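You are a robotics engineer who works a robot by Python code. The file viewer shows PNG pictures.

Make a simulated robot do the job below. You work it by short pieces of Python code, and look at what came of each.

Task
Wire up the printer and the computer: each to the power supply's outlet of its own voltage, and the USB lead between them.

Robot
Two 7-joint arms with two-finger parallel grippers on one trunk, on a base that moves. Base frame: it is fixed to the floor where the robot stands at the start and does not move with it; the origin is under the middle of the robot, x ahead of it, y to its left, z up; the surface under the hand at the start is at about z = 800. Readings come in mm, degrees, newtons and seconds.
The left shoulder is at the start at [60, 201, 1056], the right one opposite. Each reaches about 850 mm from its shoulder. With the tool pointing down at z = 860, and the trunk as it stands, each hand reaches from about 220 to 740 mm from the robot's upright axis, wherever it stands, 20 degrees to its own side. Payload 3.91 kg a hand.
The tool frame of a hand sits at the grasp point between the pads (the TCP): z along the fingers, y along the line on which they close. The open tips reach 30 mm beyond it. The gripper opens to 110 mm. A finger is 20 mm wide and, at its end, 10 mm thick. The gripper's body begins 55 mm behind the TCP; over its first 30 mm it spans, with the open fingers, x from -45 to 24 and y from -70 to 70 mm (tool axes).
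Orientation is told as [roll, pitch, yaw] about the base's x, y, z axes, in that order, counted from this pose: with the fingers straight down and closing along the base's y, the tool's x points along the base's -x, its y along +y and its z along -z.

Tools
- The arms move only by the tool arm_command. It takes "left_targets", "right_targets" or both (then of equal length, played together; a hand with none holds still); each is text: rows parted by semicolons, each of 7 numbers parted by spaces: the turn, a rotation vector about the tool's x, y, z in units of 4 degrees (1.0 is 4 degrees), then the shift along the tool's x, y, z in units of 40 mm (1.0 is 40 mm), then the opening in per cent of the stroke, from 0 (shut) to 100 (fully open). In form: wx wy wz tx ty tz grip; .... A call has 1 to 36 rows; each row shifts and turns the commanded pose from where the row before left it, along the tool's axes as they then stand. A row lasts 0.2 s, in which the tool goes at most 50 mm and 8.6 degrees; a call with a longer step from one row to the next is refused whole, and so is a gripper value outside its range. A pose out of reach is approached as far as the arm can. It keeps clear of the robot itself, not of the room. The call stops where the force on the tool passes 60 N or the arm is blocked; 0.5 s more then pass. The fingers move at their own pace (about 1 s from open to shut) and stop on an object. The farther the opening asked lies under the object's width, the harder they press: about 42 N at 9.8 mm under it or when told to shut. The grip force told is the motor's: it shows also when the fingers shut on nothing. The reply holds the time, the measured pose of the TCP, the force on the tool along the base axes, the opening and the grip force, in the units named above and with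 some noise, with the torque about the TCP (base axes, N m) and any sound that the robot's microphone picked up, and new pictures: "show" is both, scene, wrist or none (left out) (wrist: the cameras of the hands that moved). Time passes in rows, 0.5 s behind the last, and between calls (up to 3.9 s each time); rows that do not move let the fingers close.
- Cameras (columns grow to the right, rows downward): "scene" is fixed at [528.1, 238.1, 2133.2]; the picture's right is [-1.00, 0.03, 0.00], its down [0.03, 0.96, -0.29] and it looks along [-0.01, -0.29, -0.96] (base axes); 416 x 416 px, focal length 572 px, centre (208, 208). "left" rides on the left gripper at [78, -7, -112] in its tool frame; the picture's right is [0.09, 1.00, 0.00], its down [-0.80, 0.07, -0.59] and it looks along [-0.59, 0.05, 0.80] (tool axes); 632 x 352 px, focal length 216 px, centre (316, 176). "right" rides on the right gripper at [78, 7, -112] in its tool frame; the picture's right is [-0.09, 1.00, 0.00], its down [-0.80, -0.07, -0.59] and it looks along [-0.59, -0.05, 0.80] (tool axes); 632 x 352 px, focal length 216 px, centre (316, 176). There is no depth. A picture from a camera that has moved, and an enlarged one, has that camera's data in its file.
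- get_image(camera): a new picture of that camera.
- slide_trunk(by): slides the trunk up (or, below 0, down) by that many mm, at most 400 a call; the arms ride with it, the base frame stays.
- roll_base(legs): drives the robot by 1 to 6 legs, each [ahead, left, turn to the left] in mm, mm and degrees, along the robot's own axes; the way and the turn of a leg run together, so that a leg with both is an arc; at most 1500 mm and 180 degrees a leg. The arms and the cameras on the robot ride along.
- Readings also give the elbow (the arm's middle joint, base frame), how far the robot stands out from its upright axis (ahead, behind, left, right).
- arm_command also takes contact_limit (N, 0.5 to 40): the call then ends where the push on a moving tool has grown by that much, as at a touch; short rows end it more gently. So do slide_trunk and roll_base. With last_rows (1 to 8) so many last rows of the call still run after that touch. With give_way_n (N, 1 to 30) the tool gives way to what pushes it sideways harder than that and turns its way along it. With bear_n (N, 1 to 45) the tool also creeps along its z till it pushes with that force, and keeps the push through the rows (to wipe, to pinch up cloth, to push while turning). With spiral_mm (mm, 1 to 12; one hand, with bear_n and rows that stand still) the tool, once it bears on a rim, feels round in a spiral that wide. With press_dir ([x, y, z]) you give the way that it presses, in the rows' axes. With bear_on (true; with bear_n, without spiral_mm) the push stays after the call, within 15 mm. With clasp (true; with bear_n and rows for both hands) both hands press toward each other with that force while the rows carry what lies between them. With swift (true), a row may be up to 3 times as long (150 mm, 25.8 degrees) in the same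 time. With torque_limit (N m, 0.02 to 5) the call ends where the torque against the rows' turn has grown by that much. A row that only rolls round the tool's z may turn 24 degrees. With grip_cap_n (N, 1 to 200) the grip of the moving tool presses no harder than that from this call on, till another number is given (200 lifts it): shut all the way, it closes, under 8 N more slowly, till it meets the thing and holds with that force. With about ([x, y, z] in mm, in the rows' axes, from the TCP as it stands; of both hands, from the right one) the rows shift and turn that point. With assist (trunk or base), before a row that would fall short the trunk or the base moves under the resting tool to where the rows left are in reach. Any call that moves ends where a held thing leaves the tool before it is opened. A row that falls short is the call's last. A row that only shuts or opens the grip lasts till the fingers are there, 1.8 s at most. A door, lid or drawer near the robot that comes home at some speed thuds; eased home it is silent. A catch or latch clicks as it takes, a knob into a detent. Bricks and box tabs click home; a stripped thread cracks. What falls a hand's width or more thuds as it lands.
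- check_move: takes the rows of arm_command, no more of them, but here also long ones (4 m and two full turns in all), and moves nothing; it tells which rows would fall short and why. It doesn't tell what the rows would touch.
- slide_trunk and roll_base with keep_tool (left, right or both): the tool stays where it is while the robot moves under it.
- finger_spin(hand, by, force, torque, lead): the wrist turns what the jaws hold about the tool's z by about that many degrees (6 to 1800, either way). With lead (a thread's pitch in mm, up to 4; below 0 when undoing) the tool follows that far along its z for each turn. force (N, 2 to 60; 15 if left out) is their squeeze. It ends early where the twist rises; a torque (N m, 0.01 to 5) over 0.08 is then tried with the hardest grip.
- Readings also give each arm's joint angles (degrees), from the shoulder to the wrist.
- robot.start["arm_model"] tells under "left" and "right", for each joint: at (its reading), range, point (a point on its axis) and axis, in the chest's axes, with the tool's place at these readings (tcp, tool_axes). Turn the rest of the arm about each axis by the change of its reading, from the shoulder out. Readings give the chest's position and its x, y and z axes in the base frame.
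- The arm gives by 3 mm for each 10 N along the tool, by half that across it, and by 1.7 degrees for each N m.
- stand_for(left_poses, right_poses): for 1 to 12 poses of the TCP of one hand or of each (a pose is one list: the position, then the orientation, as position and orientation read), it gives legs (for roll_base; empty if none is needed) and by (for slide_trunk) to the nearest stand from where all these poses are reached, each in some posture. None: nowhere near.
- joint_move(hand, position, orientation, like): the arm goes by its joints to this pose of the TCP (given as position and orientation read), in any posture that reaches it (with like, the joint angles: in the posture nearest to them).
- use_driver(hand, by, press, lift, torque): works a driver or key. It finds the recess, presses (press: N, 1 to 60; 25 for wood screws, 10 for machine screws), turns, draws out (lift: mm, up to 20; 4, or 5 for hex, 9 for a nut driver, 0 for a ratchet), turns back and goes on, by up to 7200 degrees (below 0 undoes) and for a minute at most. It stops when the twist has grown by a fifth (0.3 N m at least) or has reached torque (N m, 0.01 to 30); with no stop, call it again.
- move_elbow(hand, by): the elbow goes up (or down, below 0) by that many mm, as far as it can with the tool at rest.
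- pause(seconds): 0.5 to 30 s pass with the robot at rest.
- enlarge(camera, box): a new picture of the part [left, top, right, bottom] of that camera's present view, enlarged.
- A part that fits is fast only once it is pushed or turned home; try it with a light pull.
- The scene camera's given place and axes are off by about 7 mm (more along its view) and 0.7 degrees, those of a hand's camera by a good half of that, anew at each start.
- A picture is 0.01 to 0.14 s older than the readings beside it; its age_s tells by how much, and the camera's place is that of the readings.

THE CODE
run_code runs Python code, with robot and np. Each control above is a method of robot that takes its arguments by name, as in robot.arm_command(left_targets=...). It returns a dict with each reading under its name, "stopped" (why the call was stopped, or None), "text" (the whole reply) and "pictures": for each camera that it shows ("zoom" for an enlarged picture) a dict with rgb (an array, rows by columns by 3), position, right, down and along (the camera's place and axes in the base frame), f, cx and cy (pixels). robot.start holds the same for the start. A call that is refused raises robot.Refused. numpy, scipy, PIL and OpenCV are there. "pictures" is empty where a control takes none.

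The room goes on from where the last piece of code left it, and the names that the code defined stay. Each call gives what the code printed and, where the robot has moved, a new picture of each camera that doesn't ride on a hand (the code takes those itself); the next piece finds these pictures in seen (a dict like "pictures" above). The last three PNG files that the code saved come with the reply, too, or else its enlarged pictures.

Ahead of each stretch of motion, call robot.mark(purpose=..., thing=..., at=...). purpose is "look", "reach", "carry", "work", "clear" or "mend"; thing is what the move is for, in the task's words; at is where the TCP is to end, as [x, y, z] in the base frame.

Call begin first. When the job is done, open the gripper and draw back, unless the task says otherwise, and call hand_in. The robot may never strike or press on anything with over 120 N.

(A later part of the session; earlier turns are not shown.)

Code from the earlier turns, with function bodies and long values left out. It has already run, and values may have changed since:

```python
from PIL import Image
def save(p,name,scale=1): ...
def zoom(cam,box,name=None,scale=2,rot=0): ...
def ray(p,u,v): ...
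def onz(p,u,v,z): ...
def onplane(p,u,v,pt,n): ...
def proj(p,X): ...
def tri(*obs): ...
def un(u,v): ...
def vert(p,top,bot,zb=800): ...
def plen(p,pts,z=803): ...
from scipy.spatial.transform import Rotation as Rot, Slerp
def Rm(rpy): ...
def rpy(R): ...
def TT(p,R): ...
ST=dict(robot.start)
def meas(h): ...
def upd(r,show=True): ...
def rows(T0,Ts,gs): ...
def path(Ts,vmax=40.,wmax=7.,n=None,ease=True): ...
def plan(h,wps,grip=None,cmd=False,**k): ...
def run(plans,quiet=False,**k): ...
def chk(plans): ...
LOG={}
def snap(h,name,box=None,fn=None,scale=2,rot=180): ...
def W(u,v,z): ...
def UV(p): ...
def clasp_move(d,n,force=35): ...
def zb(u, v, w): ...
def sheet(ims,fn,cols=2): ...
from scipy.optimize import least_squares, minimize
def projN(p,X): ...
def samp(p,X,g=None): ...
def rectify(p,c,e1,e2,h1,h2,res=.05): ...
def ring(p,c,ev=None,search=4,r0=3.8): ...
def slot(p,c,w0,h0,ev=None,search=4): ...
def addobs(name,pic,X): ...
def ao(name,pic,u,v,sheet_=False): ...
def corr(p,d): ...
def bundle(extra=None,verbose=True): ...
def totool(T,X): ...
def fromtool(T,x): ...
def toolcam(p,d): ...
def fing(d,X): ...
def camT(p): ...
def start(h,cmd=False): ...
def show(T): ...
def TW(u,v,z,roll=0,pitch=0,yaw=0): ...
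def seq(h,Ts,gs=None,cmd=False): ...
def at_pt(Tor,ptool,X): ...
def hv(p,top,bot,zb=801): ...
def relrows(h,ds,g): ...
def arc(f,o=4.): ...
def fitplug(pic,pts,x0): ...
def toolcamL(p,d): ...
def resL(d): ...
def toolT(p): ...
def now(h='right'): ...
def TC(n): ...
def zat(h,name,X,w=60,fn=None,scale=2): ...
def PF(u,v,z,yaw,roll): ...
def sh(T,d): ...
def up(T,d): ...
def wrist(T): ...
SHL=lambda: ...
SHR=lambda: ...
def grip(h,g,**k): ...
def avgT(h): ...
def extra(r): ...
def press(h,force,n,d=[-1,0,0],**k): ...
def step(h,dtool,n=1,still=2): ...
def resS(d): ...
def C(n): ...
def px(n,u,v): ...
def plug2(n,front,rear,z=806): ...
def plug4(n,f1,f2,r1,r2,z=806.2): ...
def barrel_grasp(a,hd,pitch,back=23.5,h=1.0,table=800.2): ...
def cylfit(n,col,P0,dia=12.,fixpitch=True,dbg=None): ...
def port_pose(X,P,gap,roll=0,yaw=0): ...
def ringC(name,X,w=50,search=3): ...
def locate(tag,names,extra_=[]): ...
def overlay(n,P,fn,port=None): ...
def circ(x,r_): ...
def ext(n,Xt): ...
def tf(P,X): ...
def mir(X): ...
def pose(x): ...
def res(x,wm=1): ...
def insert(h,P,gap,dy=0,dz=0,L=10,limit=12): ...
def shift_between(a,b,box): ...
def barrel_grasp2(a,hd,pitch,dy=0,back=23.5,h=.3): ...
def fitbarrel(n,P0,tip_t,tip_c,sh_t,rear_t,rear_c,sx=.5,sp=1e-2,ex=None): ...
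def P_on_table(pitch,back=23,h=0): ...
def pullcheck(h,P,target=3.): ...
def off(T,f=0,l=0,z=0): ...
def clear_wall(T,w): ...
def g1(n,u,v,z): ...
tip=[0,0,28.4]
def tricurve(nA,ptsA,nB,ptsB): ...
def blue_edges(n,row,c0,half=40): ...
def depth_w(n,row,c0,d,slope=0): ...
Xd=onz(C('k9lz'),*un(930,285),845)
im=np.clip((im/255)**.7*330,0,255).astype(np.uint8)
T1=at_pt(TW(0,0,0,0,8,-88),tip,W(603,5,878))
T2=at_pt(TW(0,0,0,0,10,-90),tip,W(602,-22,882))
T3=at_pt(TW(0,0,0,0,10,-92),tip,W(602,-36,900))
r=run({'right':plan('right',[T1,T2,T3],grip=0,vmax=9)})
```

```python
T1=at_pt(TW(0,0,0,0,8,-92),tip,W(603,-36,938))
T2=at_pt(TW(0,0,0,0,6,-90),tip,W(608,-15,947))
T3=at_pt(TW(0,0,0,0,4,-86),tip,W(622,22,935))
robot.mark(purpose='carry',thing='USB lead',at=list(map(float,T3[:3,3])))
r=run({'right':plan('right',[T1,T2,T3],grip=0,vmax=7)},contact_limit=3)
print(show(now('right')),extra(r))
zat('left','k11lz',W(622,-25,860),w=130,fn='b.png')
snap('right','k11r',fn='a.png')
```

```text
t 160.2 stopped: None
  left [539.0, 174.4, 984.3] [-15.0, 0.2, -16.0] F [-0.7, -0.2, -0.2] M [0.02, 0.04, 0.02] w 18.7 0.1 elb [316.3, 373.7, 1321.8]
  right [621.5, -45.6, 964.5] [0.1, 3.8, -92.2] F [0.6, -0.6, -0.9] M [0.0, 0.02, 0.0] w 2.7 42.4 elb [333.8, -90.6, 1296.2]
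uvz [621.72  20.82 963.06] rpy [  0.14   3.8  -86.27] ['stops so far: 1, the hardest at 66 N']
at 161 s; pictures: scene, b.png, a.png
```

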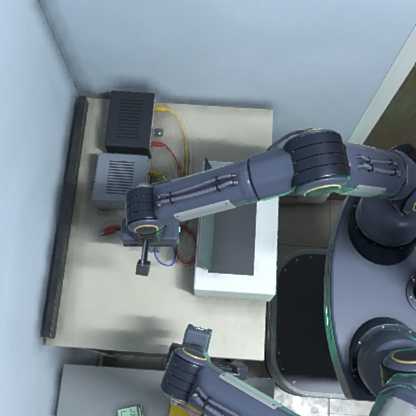

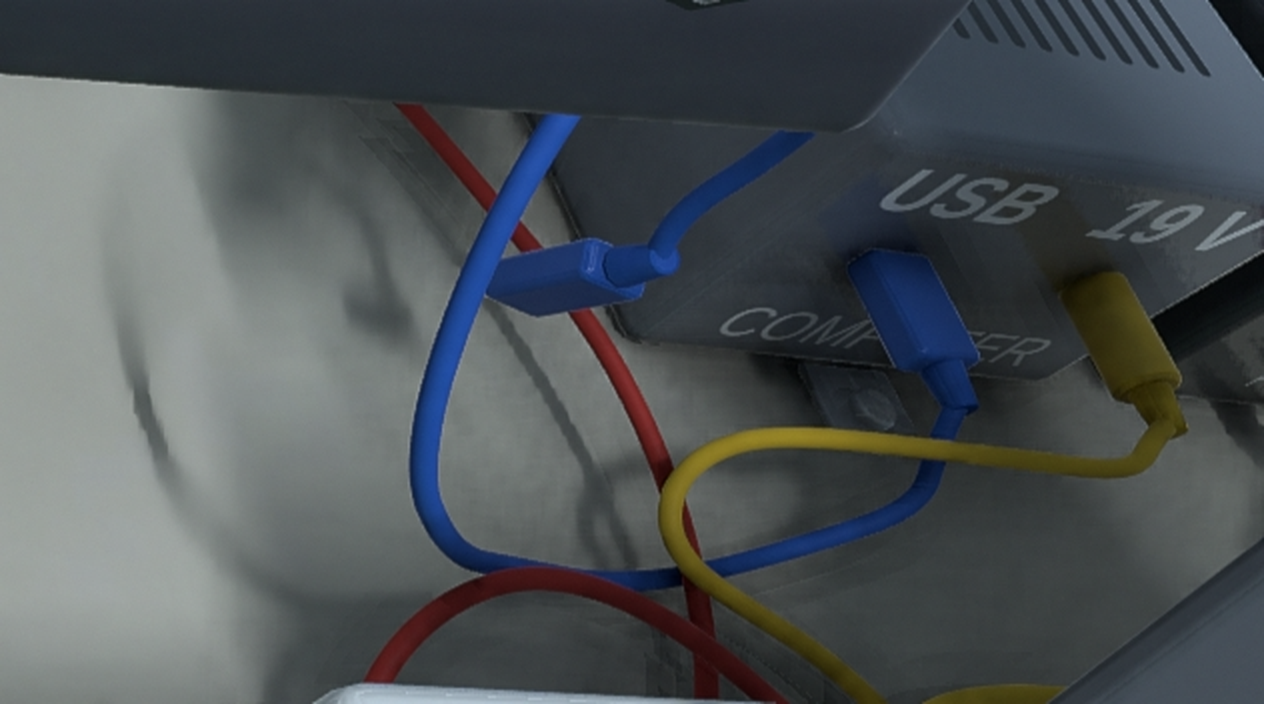

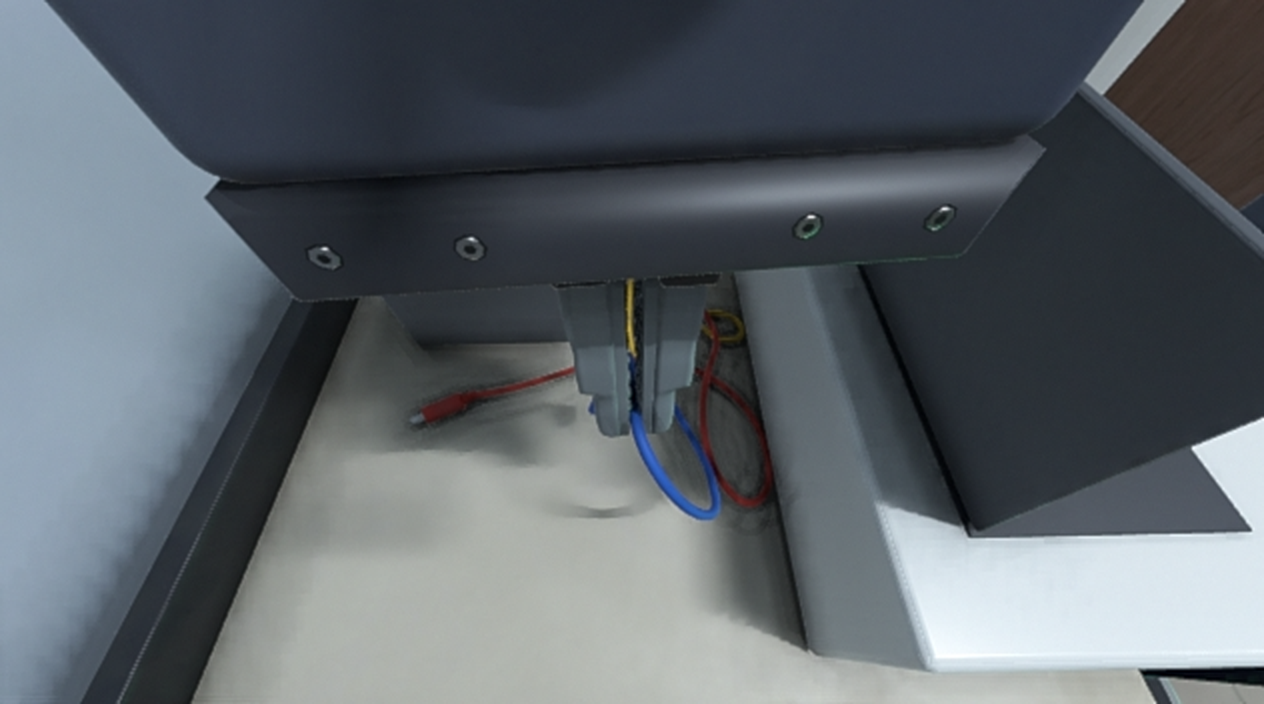

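```python
for z in (855,865,875):
    q=[g1('k11lz',*a,z) for a in [(584,241),(611,241),(645,291),(618,304)]]
    d=(q[2]+q[3]-q[0]-q[1])/2
    print(z,q,'long dir',np.degrees(np.arctan2(d[1],d[0])).round(),np.linalg.norm(d).round(1))
zat('left','k11z',W(630,-20,860),w=45,fn='a.png')
snap('right','k11rz',zb(630,400,105),fn='b.png')
```

```text
855 [array([649. , -32.9, 855. ]), array([649.7, -39.3, 855. ]), array([638.9, -41.7, 855. ]), array([635.3, -34. , 855. ])] long dir -172.0 12.4
865 [array([640.7, -20.6, 865. ]), array([641.4, -26.7, 865. ]), array([631., -29., 865.]), array([627.6, -21.7, 865. ])] long dir -172.0 11.9
875 [array([632.4,  -8.3, 875. ]), array([633. , -14.1, 875. ]), array([623.1, -16.4, 875. ]), array([619.8,  -9.3, 875. ])] long dir -172.0 11.4
at 161 s; pictures: a.png, b.png
```

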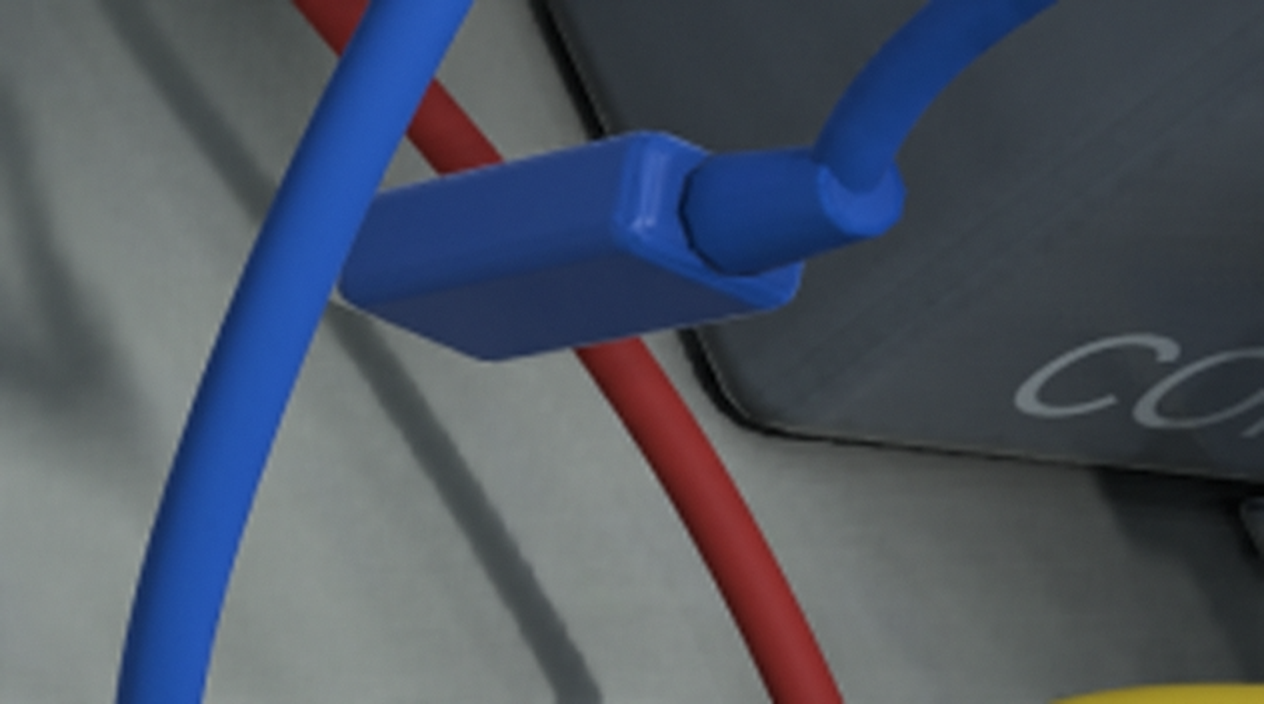

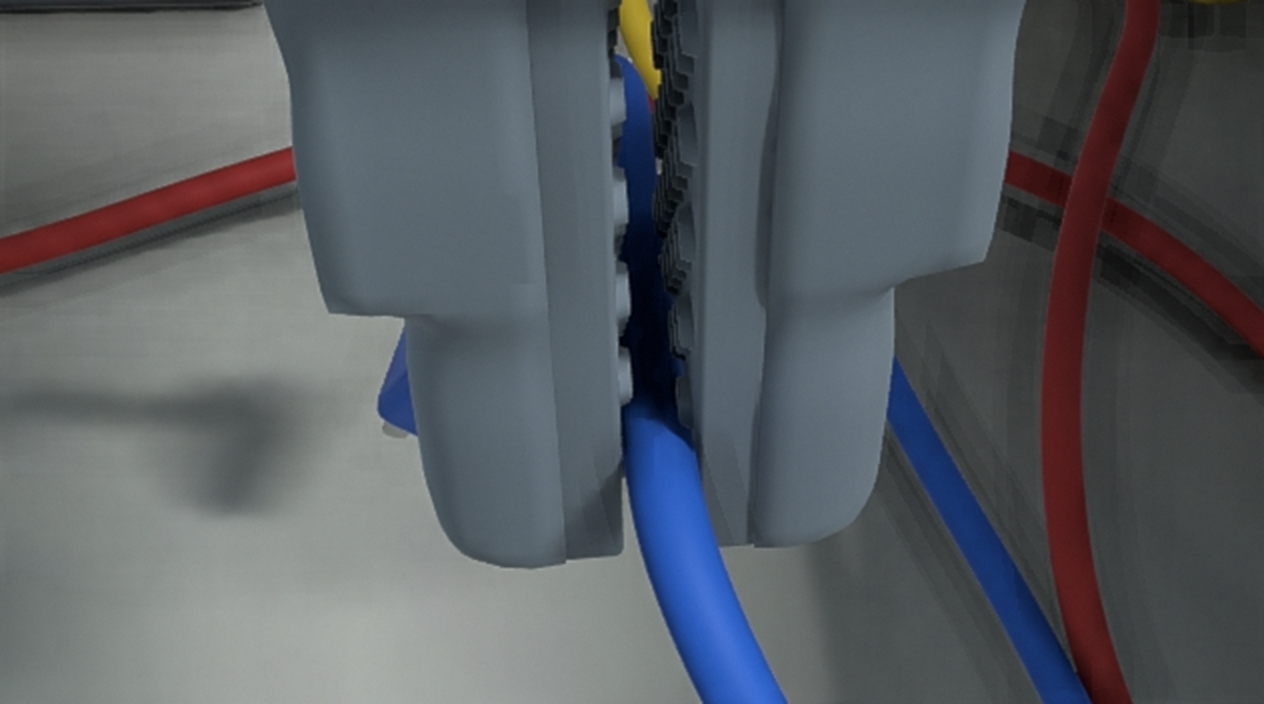

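```python
for z in (860,870):
    q=[g1('k11z',*a,z) for a in [(635,128),(612,242),(778,315)]]
    for d in (q[1]-q[0],q[2]-q[1]): print(z,q[1],np.degrees(np.arctan2(d[1],d[0])).round(),np.linalg.norm(d).round(1))
for a in [(345,298),(490,360),(370,200)]:
    X,e=tri((C('k11z'),*un(*a)),(C('k11rz'),*un(380,412)));print(UV(X),e)
```

```text
860 [636.9 -22.6 860. ] 147.0 10.8
860 [636.9 -22.6 860. ] -113.0 11.2
870 [628.9 -10.5 870. ] 147.0 10.5
870 [628.9 -10.5 870. ] -112.0 10.7
[646.65 -22.27 839.84] [0.9269472722493423, 0.9269472722491195]
[643.25 -24.52 842.48] [5.455281148874228, 5.455281148874091]
[646.13 -16.76 850.17] [0.053539145473624934, 0.05353914547360897]
at 161 s; pictures: none, as the robot has not moved
```

```python
p=C('k11z')
obs={'B':(612,243),'A':(635,126),'C':(780,316),'Bf':(338,300),'Cf':(490,363)}
def fitbox(x0):
    def res(x):
        R=Rot.from_rotvec(x[3:6]).as_matrix();B=x[:3]
        pts={'B':B,'A':B+R[:,1]*x[6],'C':B+R[:,2]*x[7],'Bf':B+R[:,0]*25,'Cf':B+R[:,0]*25+R[:,2]*x[7]}
        return np.r_[np.concatenate([proj(p,pts[k])-np.array(un(*v)) for k,v in obs.items()]),(B[2]-868)*.3]
    return least_squares(res,x0)
B0=onz(p,*un(*obs['B']),868);best=[]
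for yaw in range(0,360,45):
  for sg in(1,-1):
    R=Rot.from_euler('yz',[90,yaw],degrees=True)
    s=fitbox(np.r_[B0,R.as_rotvec(),10,10*sg]);best.append(s)
best.sort(key=lambda s:s.cost);seen_=set()
for s in best:
    R=Rot.from_rotvec(s.x[3:6]).as_matrix();key=tuple(np.round(UV(R[:,0]),1))
    if key in seen_: continue
    seen_.add(key);print(round(s.cost,2),UV(s.x[:3]).round(1),'axis',UV(R[:,0]),'e1',UV(R[:,1]*s.x[6]),abs(s.x[6]).round(1),'e2',UV(R[:,2]*s.x[7]),abs(s.x[7]).round(1))
```

```text
8.46 [632.6 -16.1 865.2] axis [ 0.44 -0.11 -0.89] e1 [ 6.36 -2.17  3.41] 7.5 e2 [ -3.5  -10.92  -0.41] 11.5
28.08 [635.2 -20.3 861.7] axis [-0.28  0.96  0.05] e1 [4.32 0.94 6.18] 7.6 e2 [-8.36 -2.73  6.26] 10.8
2628.94 [ 720.4 -148.4  764. ] axis [-0.04  0.61 -0.79] e1 [-3442883.23  5092924.16  4115073.4 ] 7397644.9 e2 [-10.12  -4.49  -2.9 ] 11.4
at 161 s; pictures: none, as the robot has not moved
```

```python
T1=at_pt(TW(0,0,0,0,2,-84),tip,W(645,36,912))
T2=at_pt(TW(0,0,0,0,0,-82),tip,W(636,40,888))
T3=at_pt(TW(0,0,0,0,0,-78),tip,W(612,52,858))
T4=at_pt(TW(0,0,0,0,0,-74),tip,W(603,62,838))
robot.mark(purpose='carry',thing='USB lead',at=list(map(float,T4[:3,3])))
r=run({'right':plan('right',[T1,T2,T3,T4],grip=0,vmax=10)})
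print(show(now('right')),extra(r))
zat('left','k12lz',W(650,0,810),w=130,fn='b.png')
snap('right','k12r',fn='a.png')
```

```text
t 164.3 stopped: None
  left [538.9, 174.5, 984.3] [-15.0, 0.2, -16.0] F [0.3, -0.3, -0.2] M [-0.01, 0.04, -0.01] w 18.7 0.1 elb [316.3, 373.7, 1321.8]
  right [605.8, -3.0, 868.4] [0.2, 0.0, -79.8] F [0.5, -0.1, 0.2] M [0.02, -0.01, 0.01] w 2.7 42.4 elb [354.7, -48.8, 1260.2]
uvz [601.78  61.84 866.65] rpy [  0.14   0.02 -73.68] ['stops so far: 1, the hardest at 66 N']
at 164 s; pictures: scene, b.png, a.png
```

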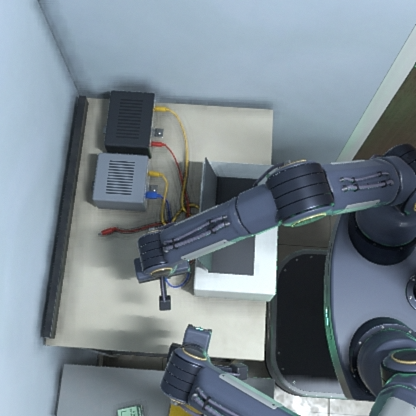

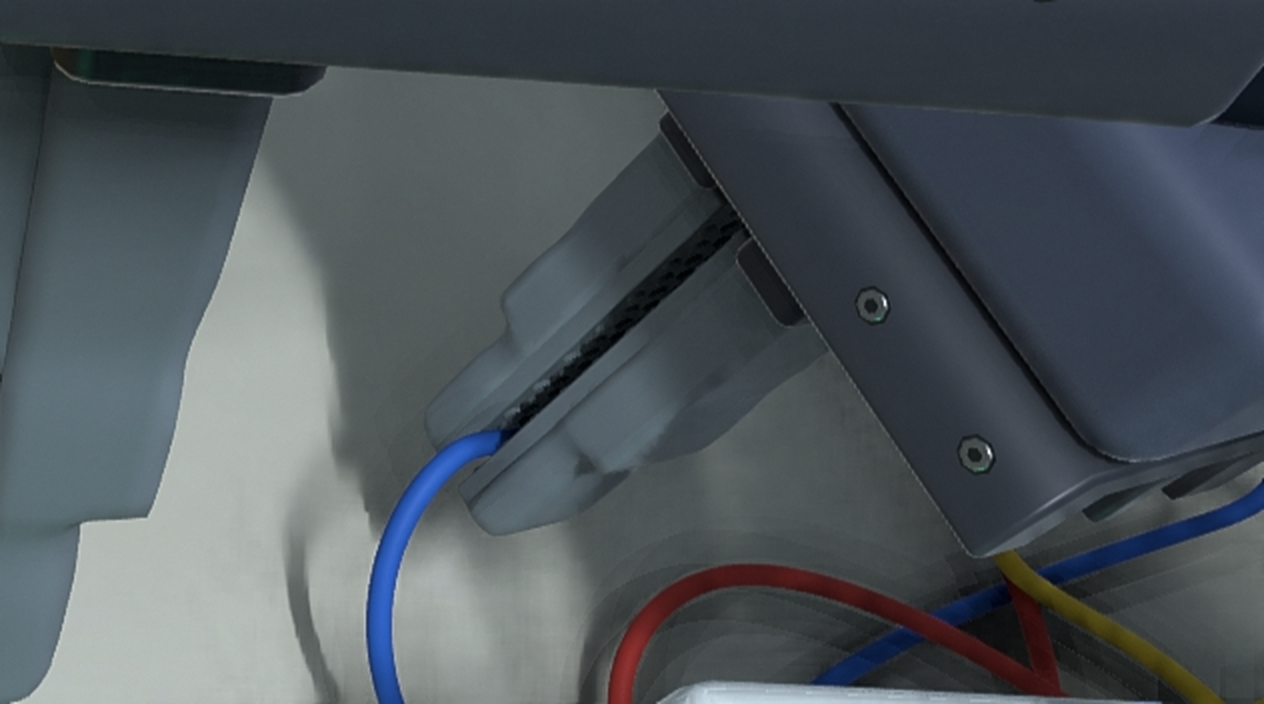

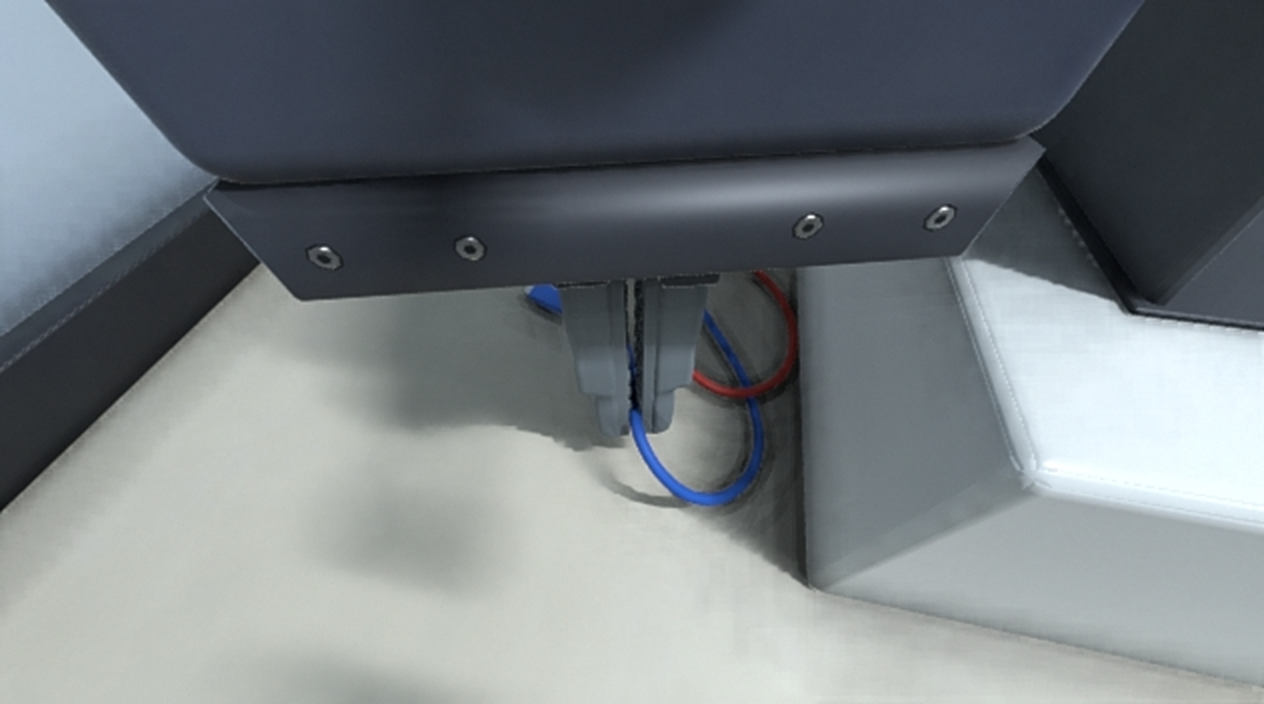

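```python
snap('right','k12rz',zb(555,300,50),fn='a.png')
snap('scene','k12s',[95,200,165,270],fn='c.png',scale=2)
print(g1('k12r',535,295,805))
```

```text
[671.2 -15.  805. ]
at 164 s; pictures: a.png, c.png
```

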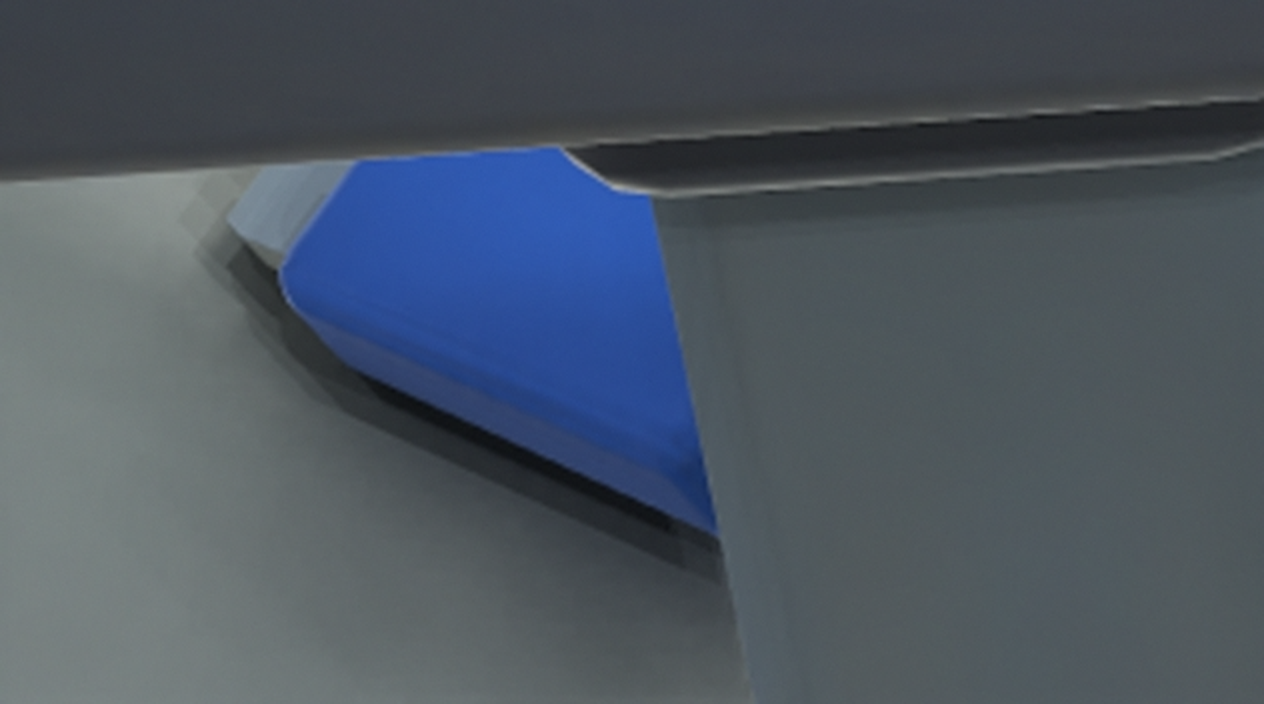

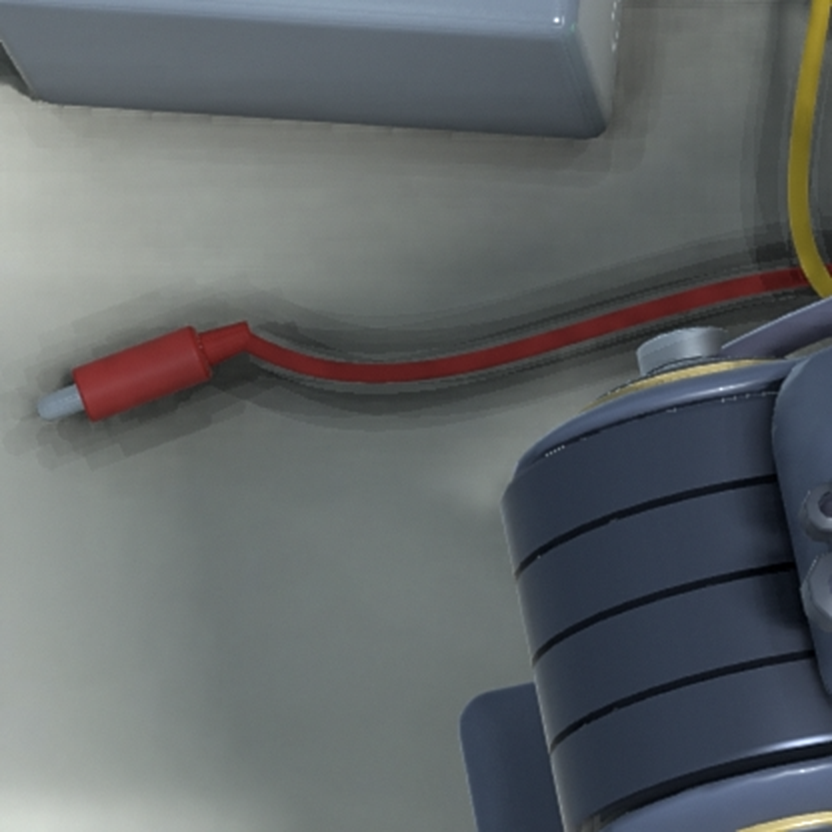

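```python
ar,hr,_=plug2('k12s',(83,397),(202,354),z=806.2);print(ar,hr,_)
Tgr=barrel_grasp(ar,hr,17);Th=sh(Tgr,[0,0,-24]);print(show(Tgr),show(Th))
T0=now('right')
w1=at_pt(TW(0,0,0,0,0,-70),tip,W(606,58,868))
w2=at_pt(TW(0,0,0,0,-8,-25),tip,W(680,10,868))
pl=plan('right',[w1,w2,Th],grip=[24,24,24],vmax=28)
T0_,Ts,gs=pl;Ts=[T0_,T0_]+list(Ts);gs=np.r_[24,24,np.full(len(Ts)-2,24.)]
pl=(T0_,Ts,gs);print(len(Ts));c=chk({'right':pl})
if 'every row' in c['text']:
    robot.mark(purpose='reach',thing='24 V lead, printer end',at=list(map(float,Th[:3,3])))
    r=run({'right':pl})
    print(show(now('right')))
    snap('right','k13',fn='a.png');zat('right','k13z',W(*ar)-W(10,4,0),w=110,fn='b.png')
    snap('scene','k13s',[110,180,210,290],fn='c.png',scale=2)
```

```text
[765.01 -35.62 806.2 ] 24.6 25.2
uvz [744.53 -44.99 831.2 ] rpy [ -0.  -17.   24.6] uvz [738.15 -47.92 854.15] rpy [ -0.  -17.   24.6]
19
every row is in reach
t 168.9 stopped: None
  left [539.0, 174.0, 984.4] [-15.0, 0.2, -16.0] F [0.7, -0.8, -0.8] M [0.02, -0.04, 0.01] w 18.7 0.0 elb [316.3, 373.7, 1321.8]
  right [729.7, -127.9, 854.4] [0.3, -16.8, 18.3] F [0.3, 0.8, -0.3] M [-0.01, 0.0, 0.0] w 26.4 0.0 elb [402.0, -189.6, 1204.7]
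uvz [740.1  -48.81 853.45] rpy [  0.13 -16.88  24.33]
at 169 s; pictures: scene, a.png, b.png, c.png
```

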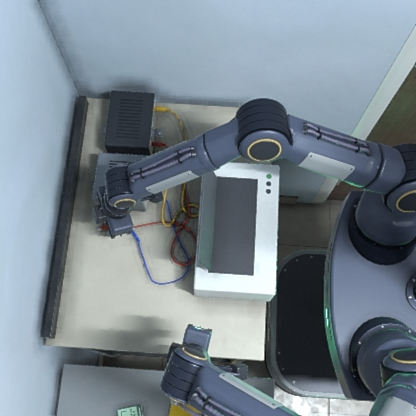

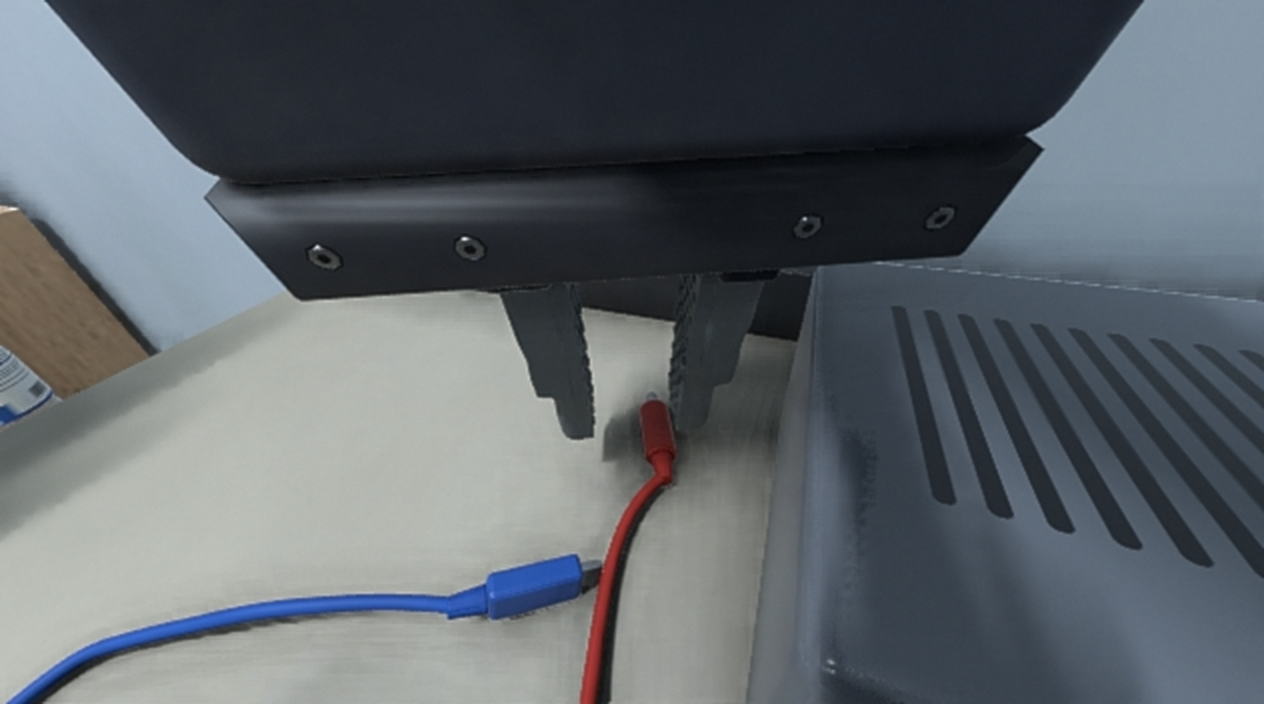

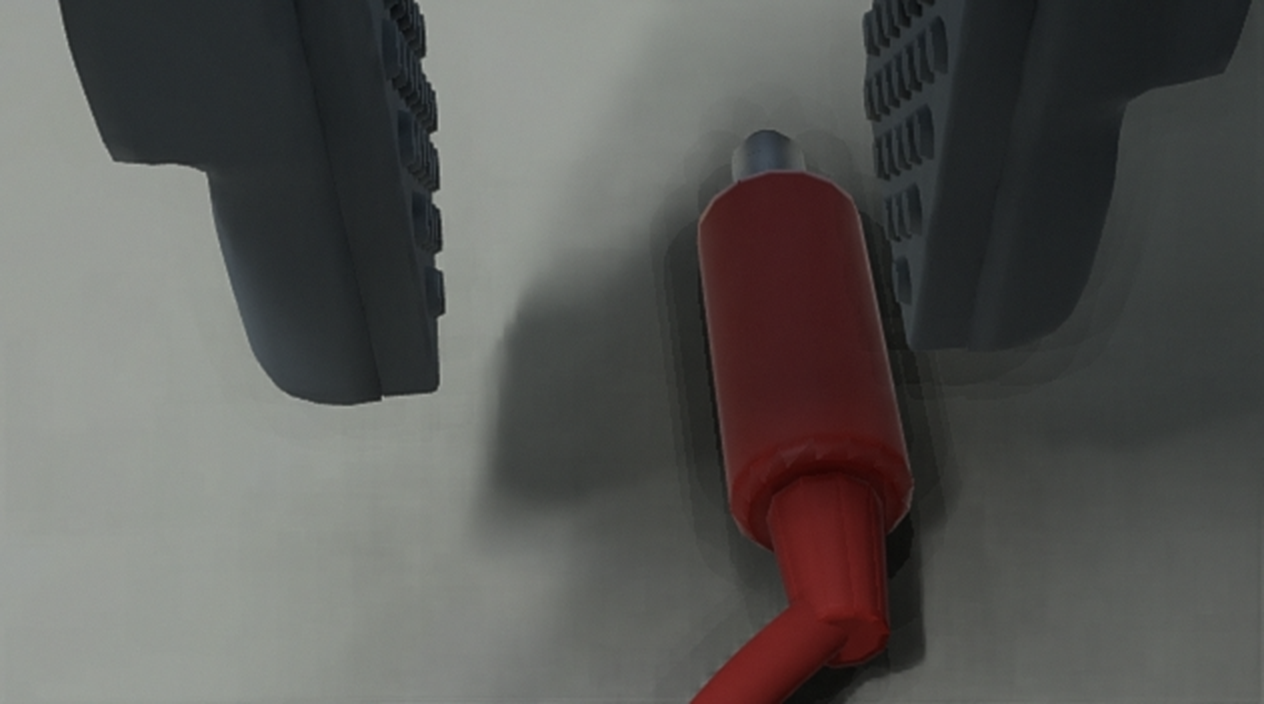

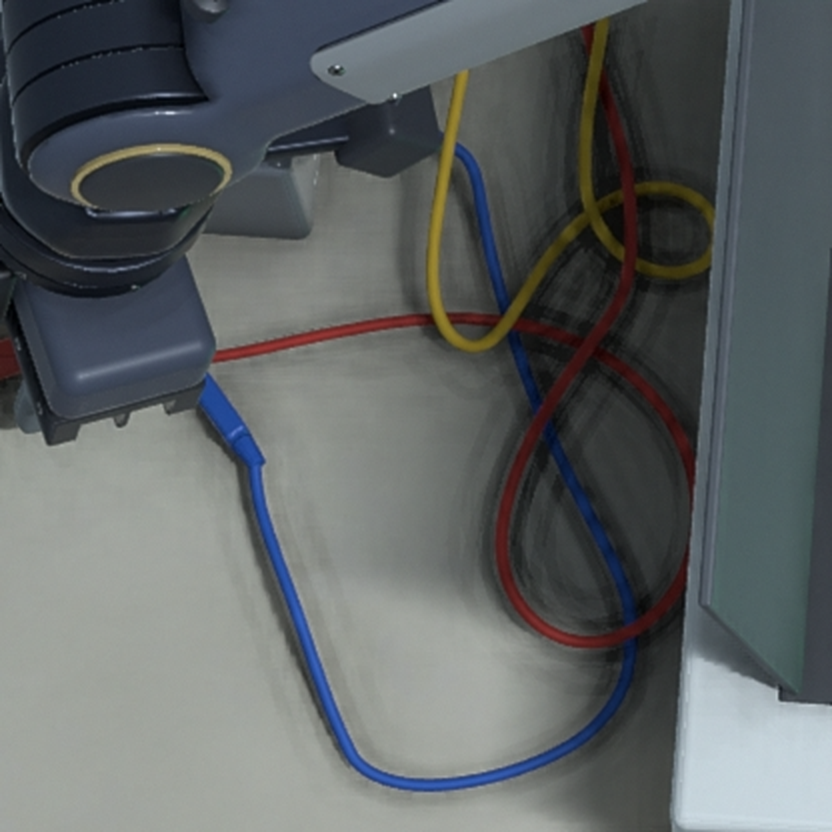

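```python
ar,hr=plug4('k13z',(699,238),(861,222),(731,503),(914,487))
def grasp_on(a,hd,pitch,lean,back=23.5,h=1.0,table=800.2):
    P=PF(a[0],a[1],table,hd,0);T=TW(0,0,0,lean,-pitch,hd)
    return at_pt(T,[9.7,0,28.4],fromtool(P,[-back,0,h]))
Tgr=grasp_on(ar,hr,11,-3,h=1.0);print(show(Tgr))
for q in ([24,-54,-56],[-48,-54,-56],[13,-33,-44]): print(UV(fromtool(Tgr,q)).round(1))
w1=sh(Tgr,[0,0,-10])
robot.mark(purpose='reach',thing='24 V lead, printer end',at=list(map(float,Tgr[:3,3])))
r=run({'right':plan('right',[w1,up(Tgr,[0,0,-1.5])],grip=19,vmax=5)},contact_limit=3)
print(show(now('right')))
snap('right','k14z',zb(635,420,110),fn='b.png')
```

```text
shoulder [769.29 -46.44 806.2 ] heading 23.8 len 24.7 dia 12.0
uvz [750.95 -52.91 830.89] rpy [ -3.   -11.    23.82]
[ 739.7 -113.6  884. ]
[804.4 -85.1 897.7]
[743.7 -89.6 873.2]
t 171.3 stopped: stopped in row 8 (right hand): the force on the tool changed by as much as was asked; the commanded pose now lies on the row's line, as far along as the tool got
  left [539.0, 174.0, 984.3] [-15.0, 0.2, -16.0] F [-0.7, 0.2, -0.1] M [-0.01, 0.03, 0.01] w 18.7 0.1 elb [316.3, 373.7, 1321.8]
  right [740.5, -132.3, 831.7] [-3.1, -11.2, 17.8] F [0.1, 0.1, -0.2] M [0.02, -0.02, -0.01] w 20.6 0.1 elb [419.2, -170.5, 1172.4]
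uvz [750.58 -53.11 831.57] rpy [ -3.21 -11.22  23.88]
at 171 s; pictures: scene, b.png
```

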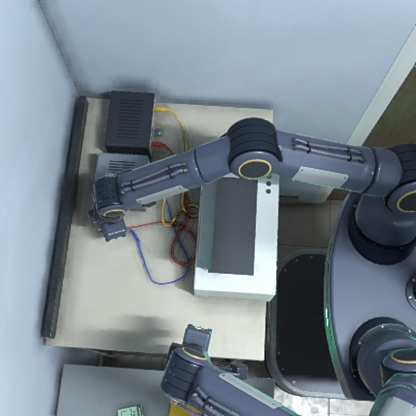

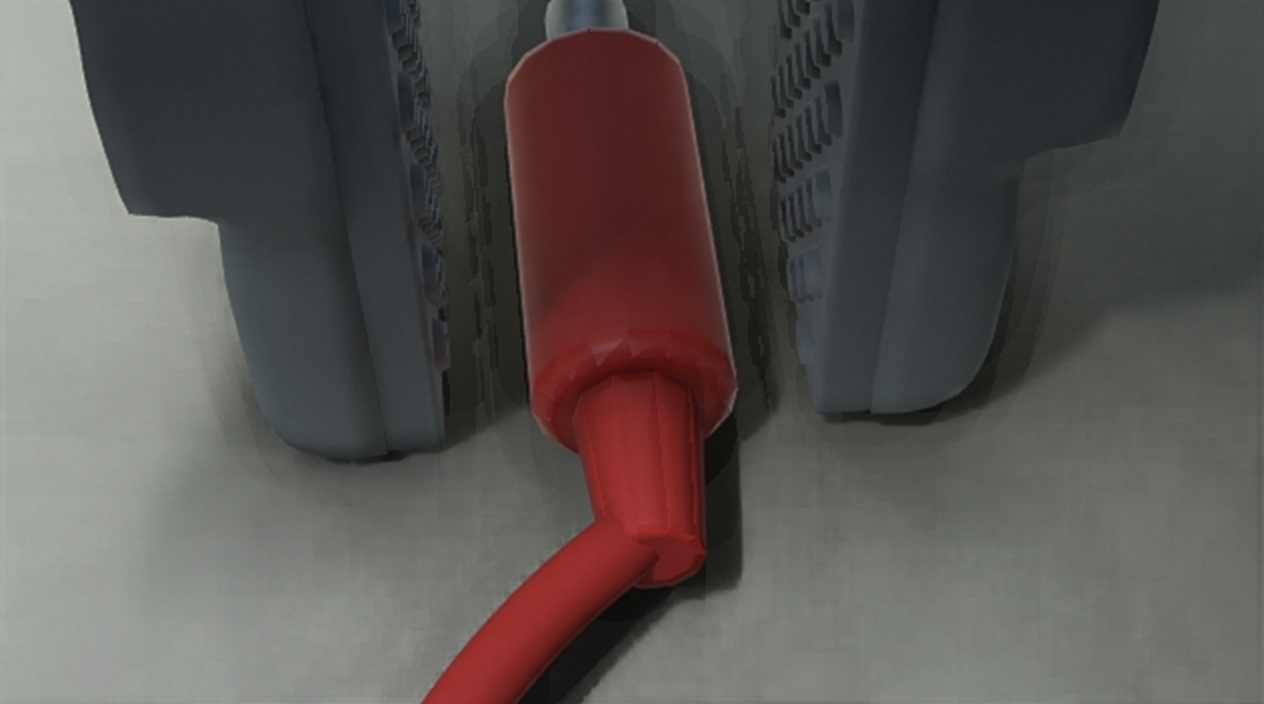

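```python
grip('right',0)
snap('right','k15z',zb(635,405,110),fn='b.png')
T0=now('right')
w1=up(T0,[-4,4,30]);w2=TW(722,5,895,0,-6,30);w3=TW(705,38,915,0,-3,25)
robot.mark(purpose='carry',thing='24 V lead, printer end',at=list(map(float,w3[:3,3])))
r=run({'right':plan('right',[w1,w2,w3],grip=0,vmax=16)})
snap('scene','k15s',[110,170,210,290],fn='c.png',scale=2)
zat('left','k15lz',W(630,-40,820),w=130,fn='a.png')
```

```text
right w 10.4 gf 42.0 F [0.2, -0.4, -0.6] None
t 174.4 stopped: None
  left [539.1, 174.4, 984.3] [-15.0, 0.2, -16.0] F [0.1, -0.3, -0.6] M [-0.01, -0.01, -0.01] w 18.7 0.1 elb [316.3, 373.7, 1321.8]
  right [704.5, -36.7, 915.5] [0.1, -2.9, 19.2] F [-1.4, 0.5, -0.6] M [0.03, -0.03, 0.02] w 10.4 41.8 elb [405.0, -124.4, 1206.7]
at 174 s; pictures: scene, b.png, c.png, a.png
```

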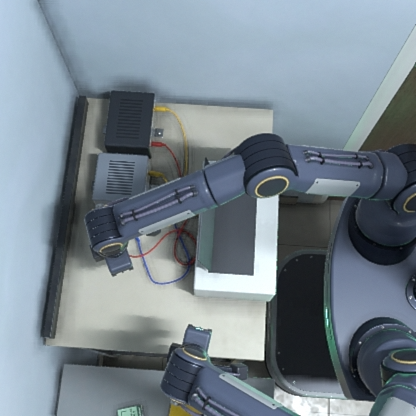

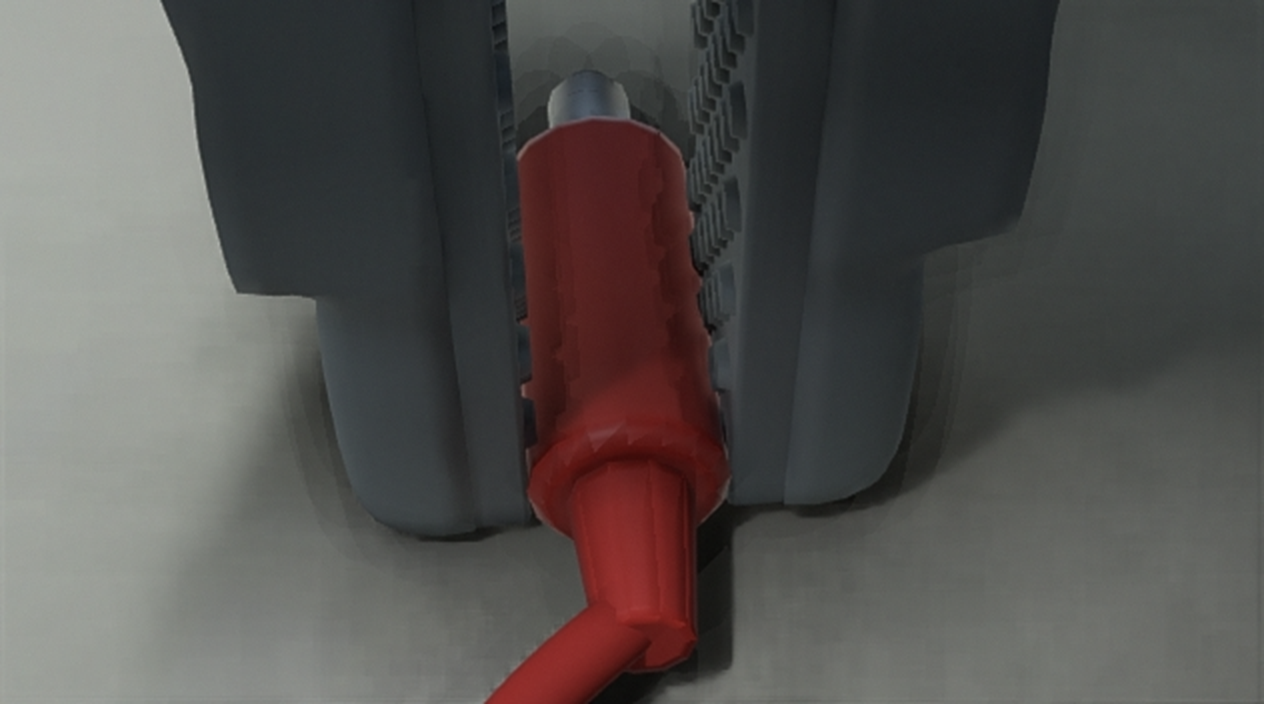

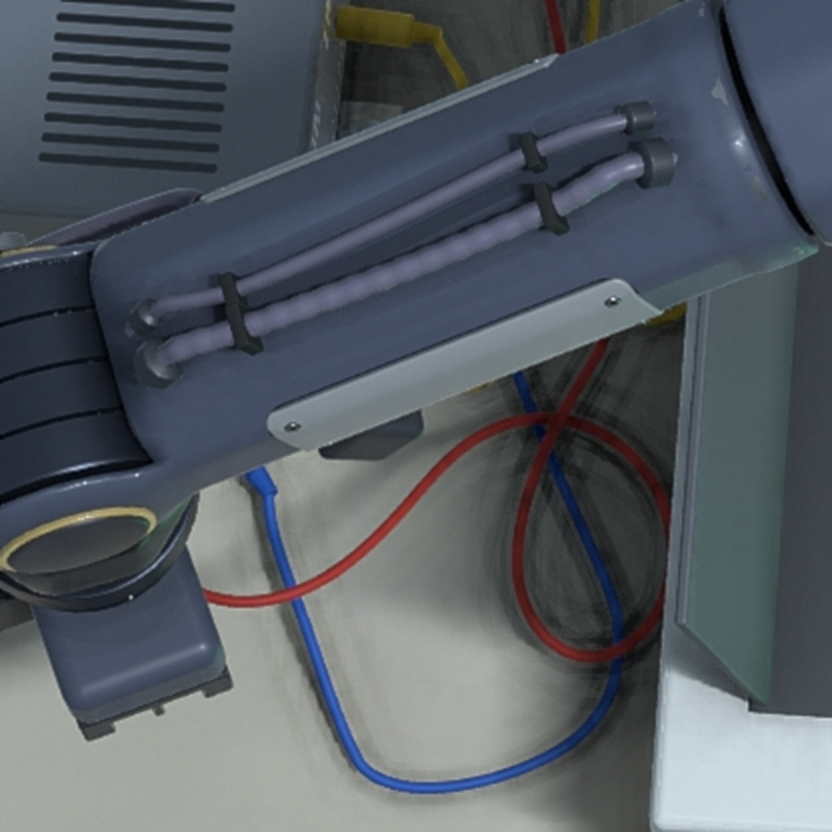

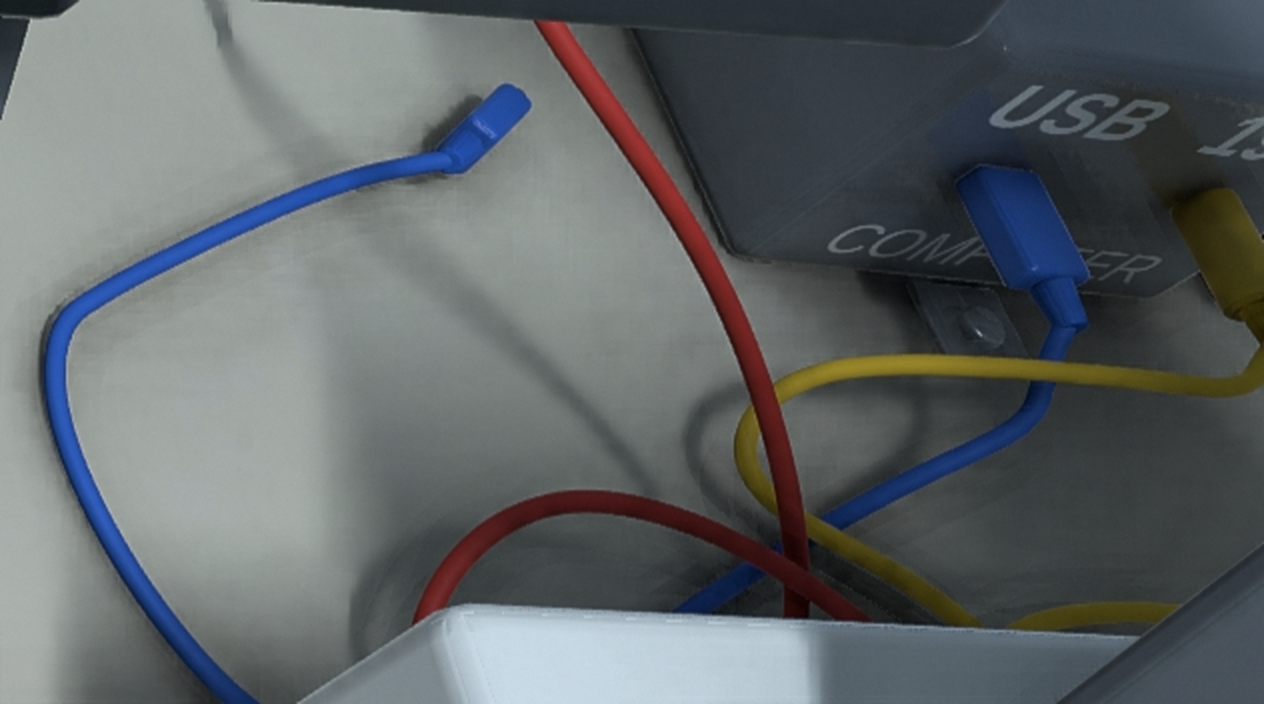

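```python
w1=TW(672,-40,955,0,0,0);w2=TW(652,-150,965,0,0,-25);w3=TW(630,-255,955,0,0,-30);w4=TW(560,-275,935,0,0,-20)
pl=plan('right',[w1,w2,w3,w4],grip=0,vmax=25)
def campts(T): return np.array([UV(fromtool(T,[x,y,z])) for x in(60,102) for y in(-15,28) for z in(-95,-150)])
for T in pl[1]:
    q=campts(T);m=q[(q[:,1]>-170)];print(show(T),m[:,0].min().round() if len(m) else None)
c=chk({'right':pl})
if 'every row' in c['text']:
    robot.mark(purpose='carry',thing='24 V lead, printer end',at=list(map(float,w4[:3,3])))
    r=run({'right':pl})
    snap('scene','k16s',[100,110,240,300],fn='c.png',scale=2)
    snap('right','k16',fn='a.png');zat('left','k16lz',W(610,-90,820),w=150,fn='b.png')
    print(UV(ST['right_elbow']))
```

```text
uvz [700.15  32.43 918.56] rpy [-0.02 -2.51 22.97] 589.0
uvz [694.14  20.03 927.53] rpy [ 0.06 -1.84 18.54] 584.0
uvz [685.69   0.55 939.79] rpy [ 0.08 -0.91 12.01] 578.0
uvz [677.93 -20.5  949.67] rpy [ 0.03 -0.23  5.53] 573.0
uvz [671.13 -43.28 955.54] rpy [ 0.   0.  -0.9] 569.0
uvz [665.87 -66.98 959.05] rpy [ 0.    0.   -7.58] 563.0
uvz [661.7  -90.99 961.84] rpy [  0.     0.   -14.11] 559.0
uvz [ 657.94 -115.16  963.83] rpy [  0.    0.  -19.8] 557.0
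uvz [ 653.98 -139.34  964.88] rpy [  0.    0.  -23.9] 555.0
uvz [ 649.82 -163.51  964.8 ] rpy [  0.     0.   -25.96] 552.0
uvz [ 647.05 -187.87  963.69] rpy [  0.     0.   -27.39] 550.0
uvz [ 644.32 -212.17  961.83] rpy [  0.     0.   -28.57] 568.0
uvz [ 639.93 -236.14  959.08] rpy [  0.     0.   -29.52] 565.0
uvz [ 628.03 -256.31  954.38] rpy [  0.     0.   -29.96] None
uvz [ 606.29 -265.58  948.  ] rpy [  0.     0.   -27.55] None
uvz [ 583.37 -271.43  941.52] rpy [  0.     0.   -23.95] None
uvz [ 567.75 -274.06  937.15] rpy [  0.     0.   -21.32] None
uvz [ 560. -275.  935.] rpy [  0.   0. -20.] None
every row is in reach
t 179.2 stopped: None
  left [539.4, 174.8, 983.8] [-15.0, 0.2, -16.0] F [-0.5, 0.4, 0.2] M [0.0, -0.01, -0.04] w 18.7 0.2 elb [317.1, 376.8, 1323.7]
  right [529.5, -333.5, 934.7] [0.1, 0.1, -26.2] F [-0.1, 0.5, 0.9] M [0.02, -0.01, 0.02] w 10.4 42.5 elb [275.9, -263.3, 1318.0]
[ 301.91 -233.02 1318.  ]
at 179 s; pictures: scene, c.png, a.png, b.png
```

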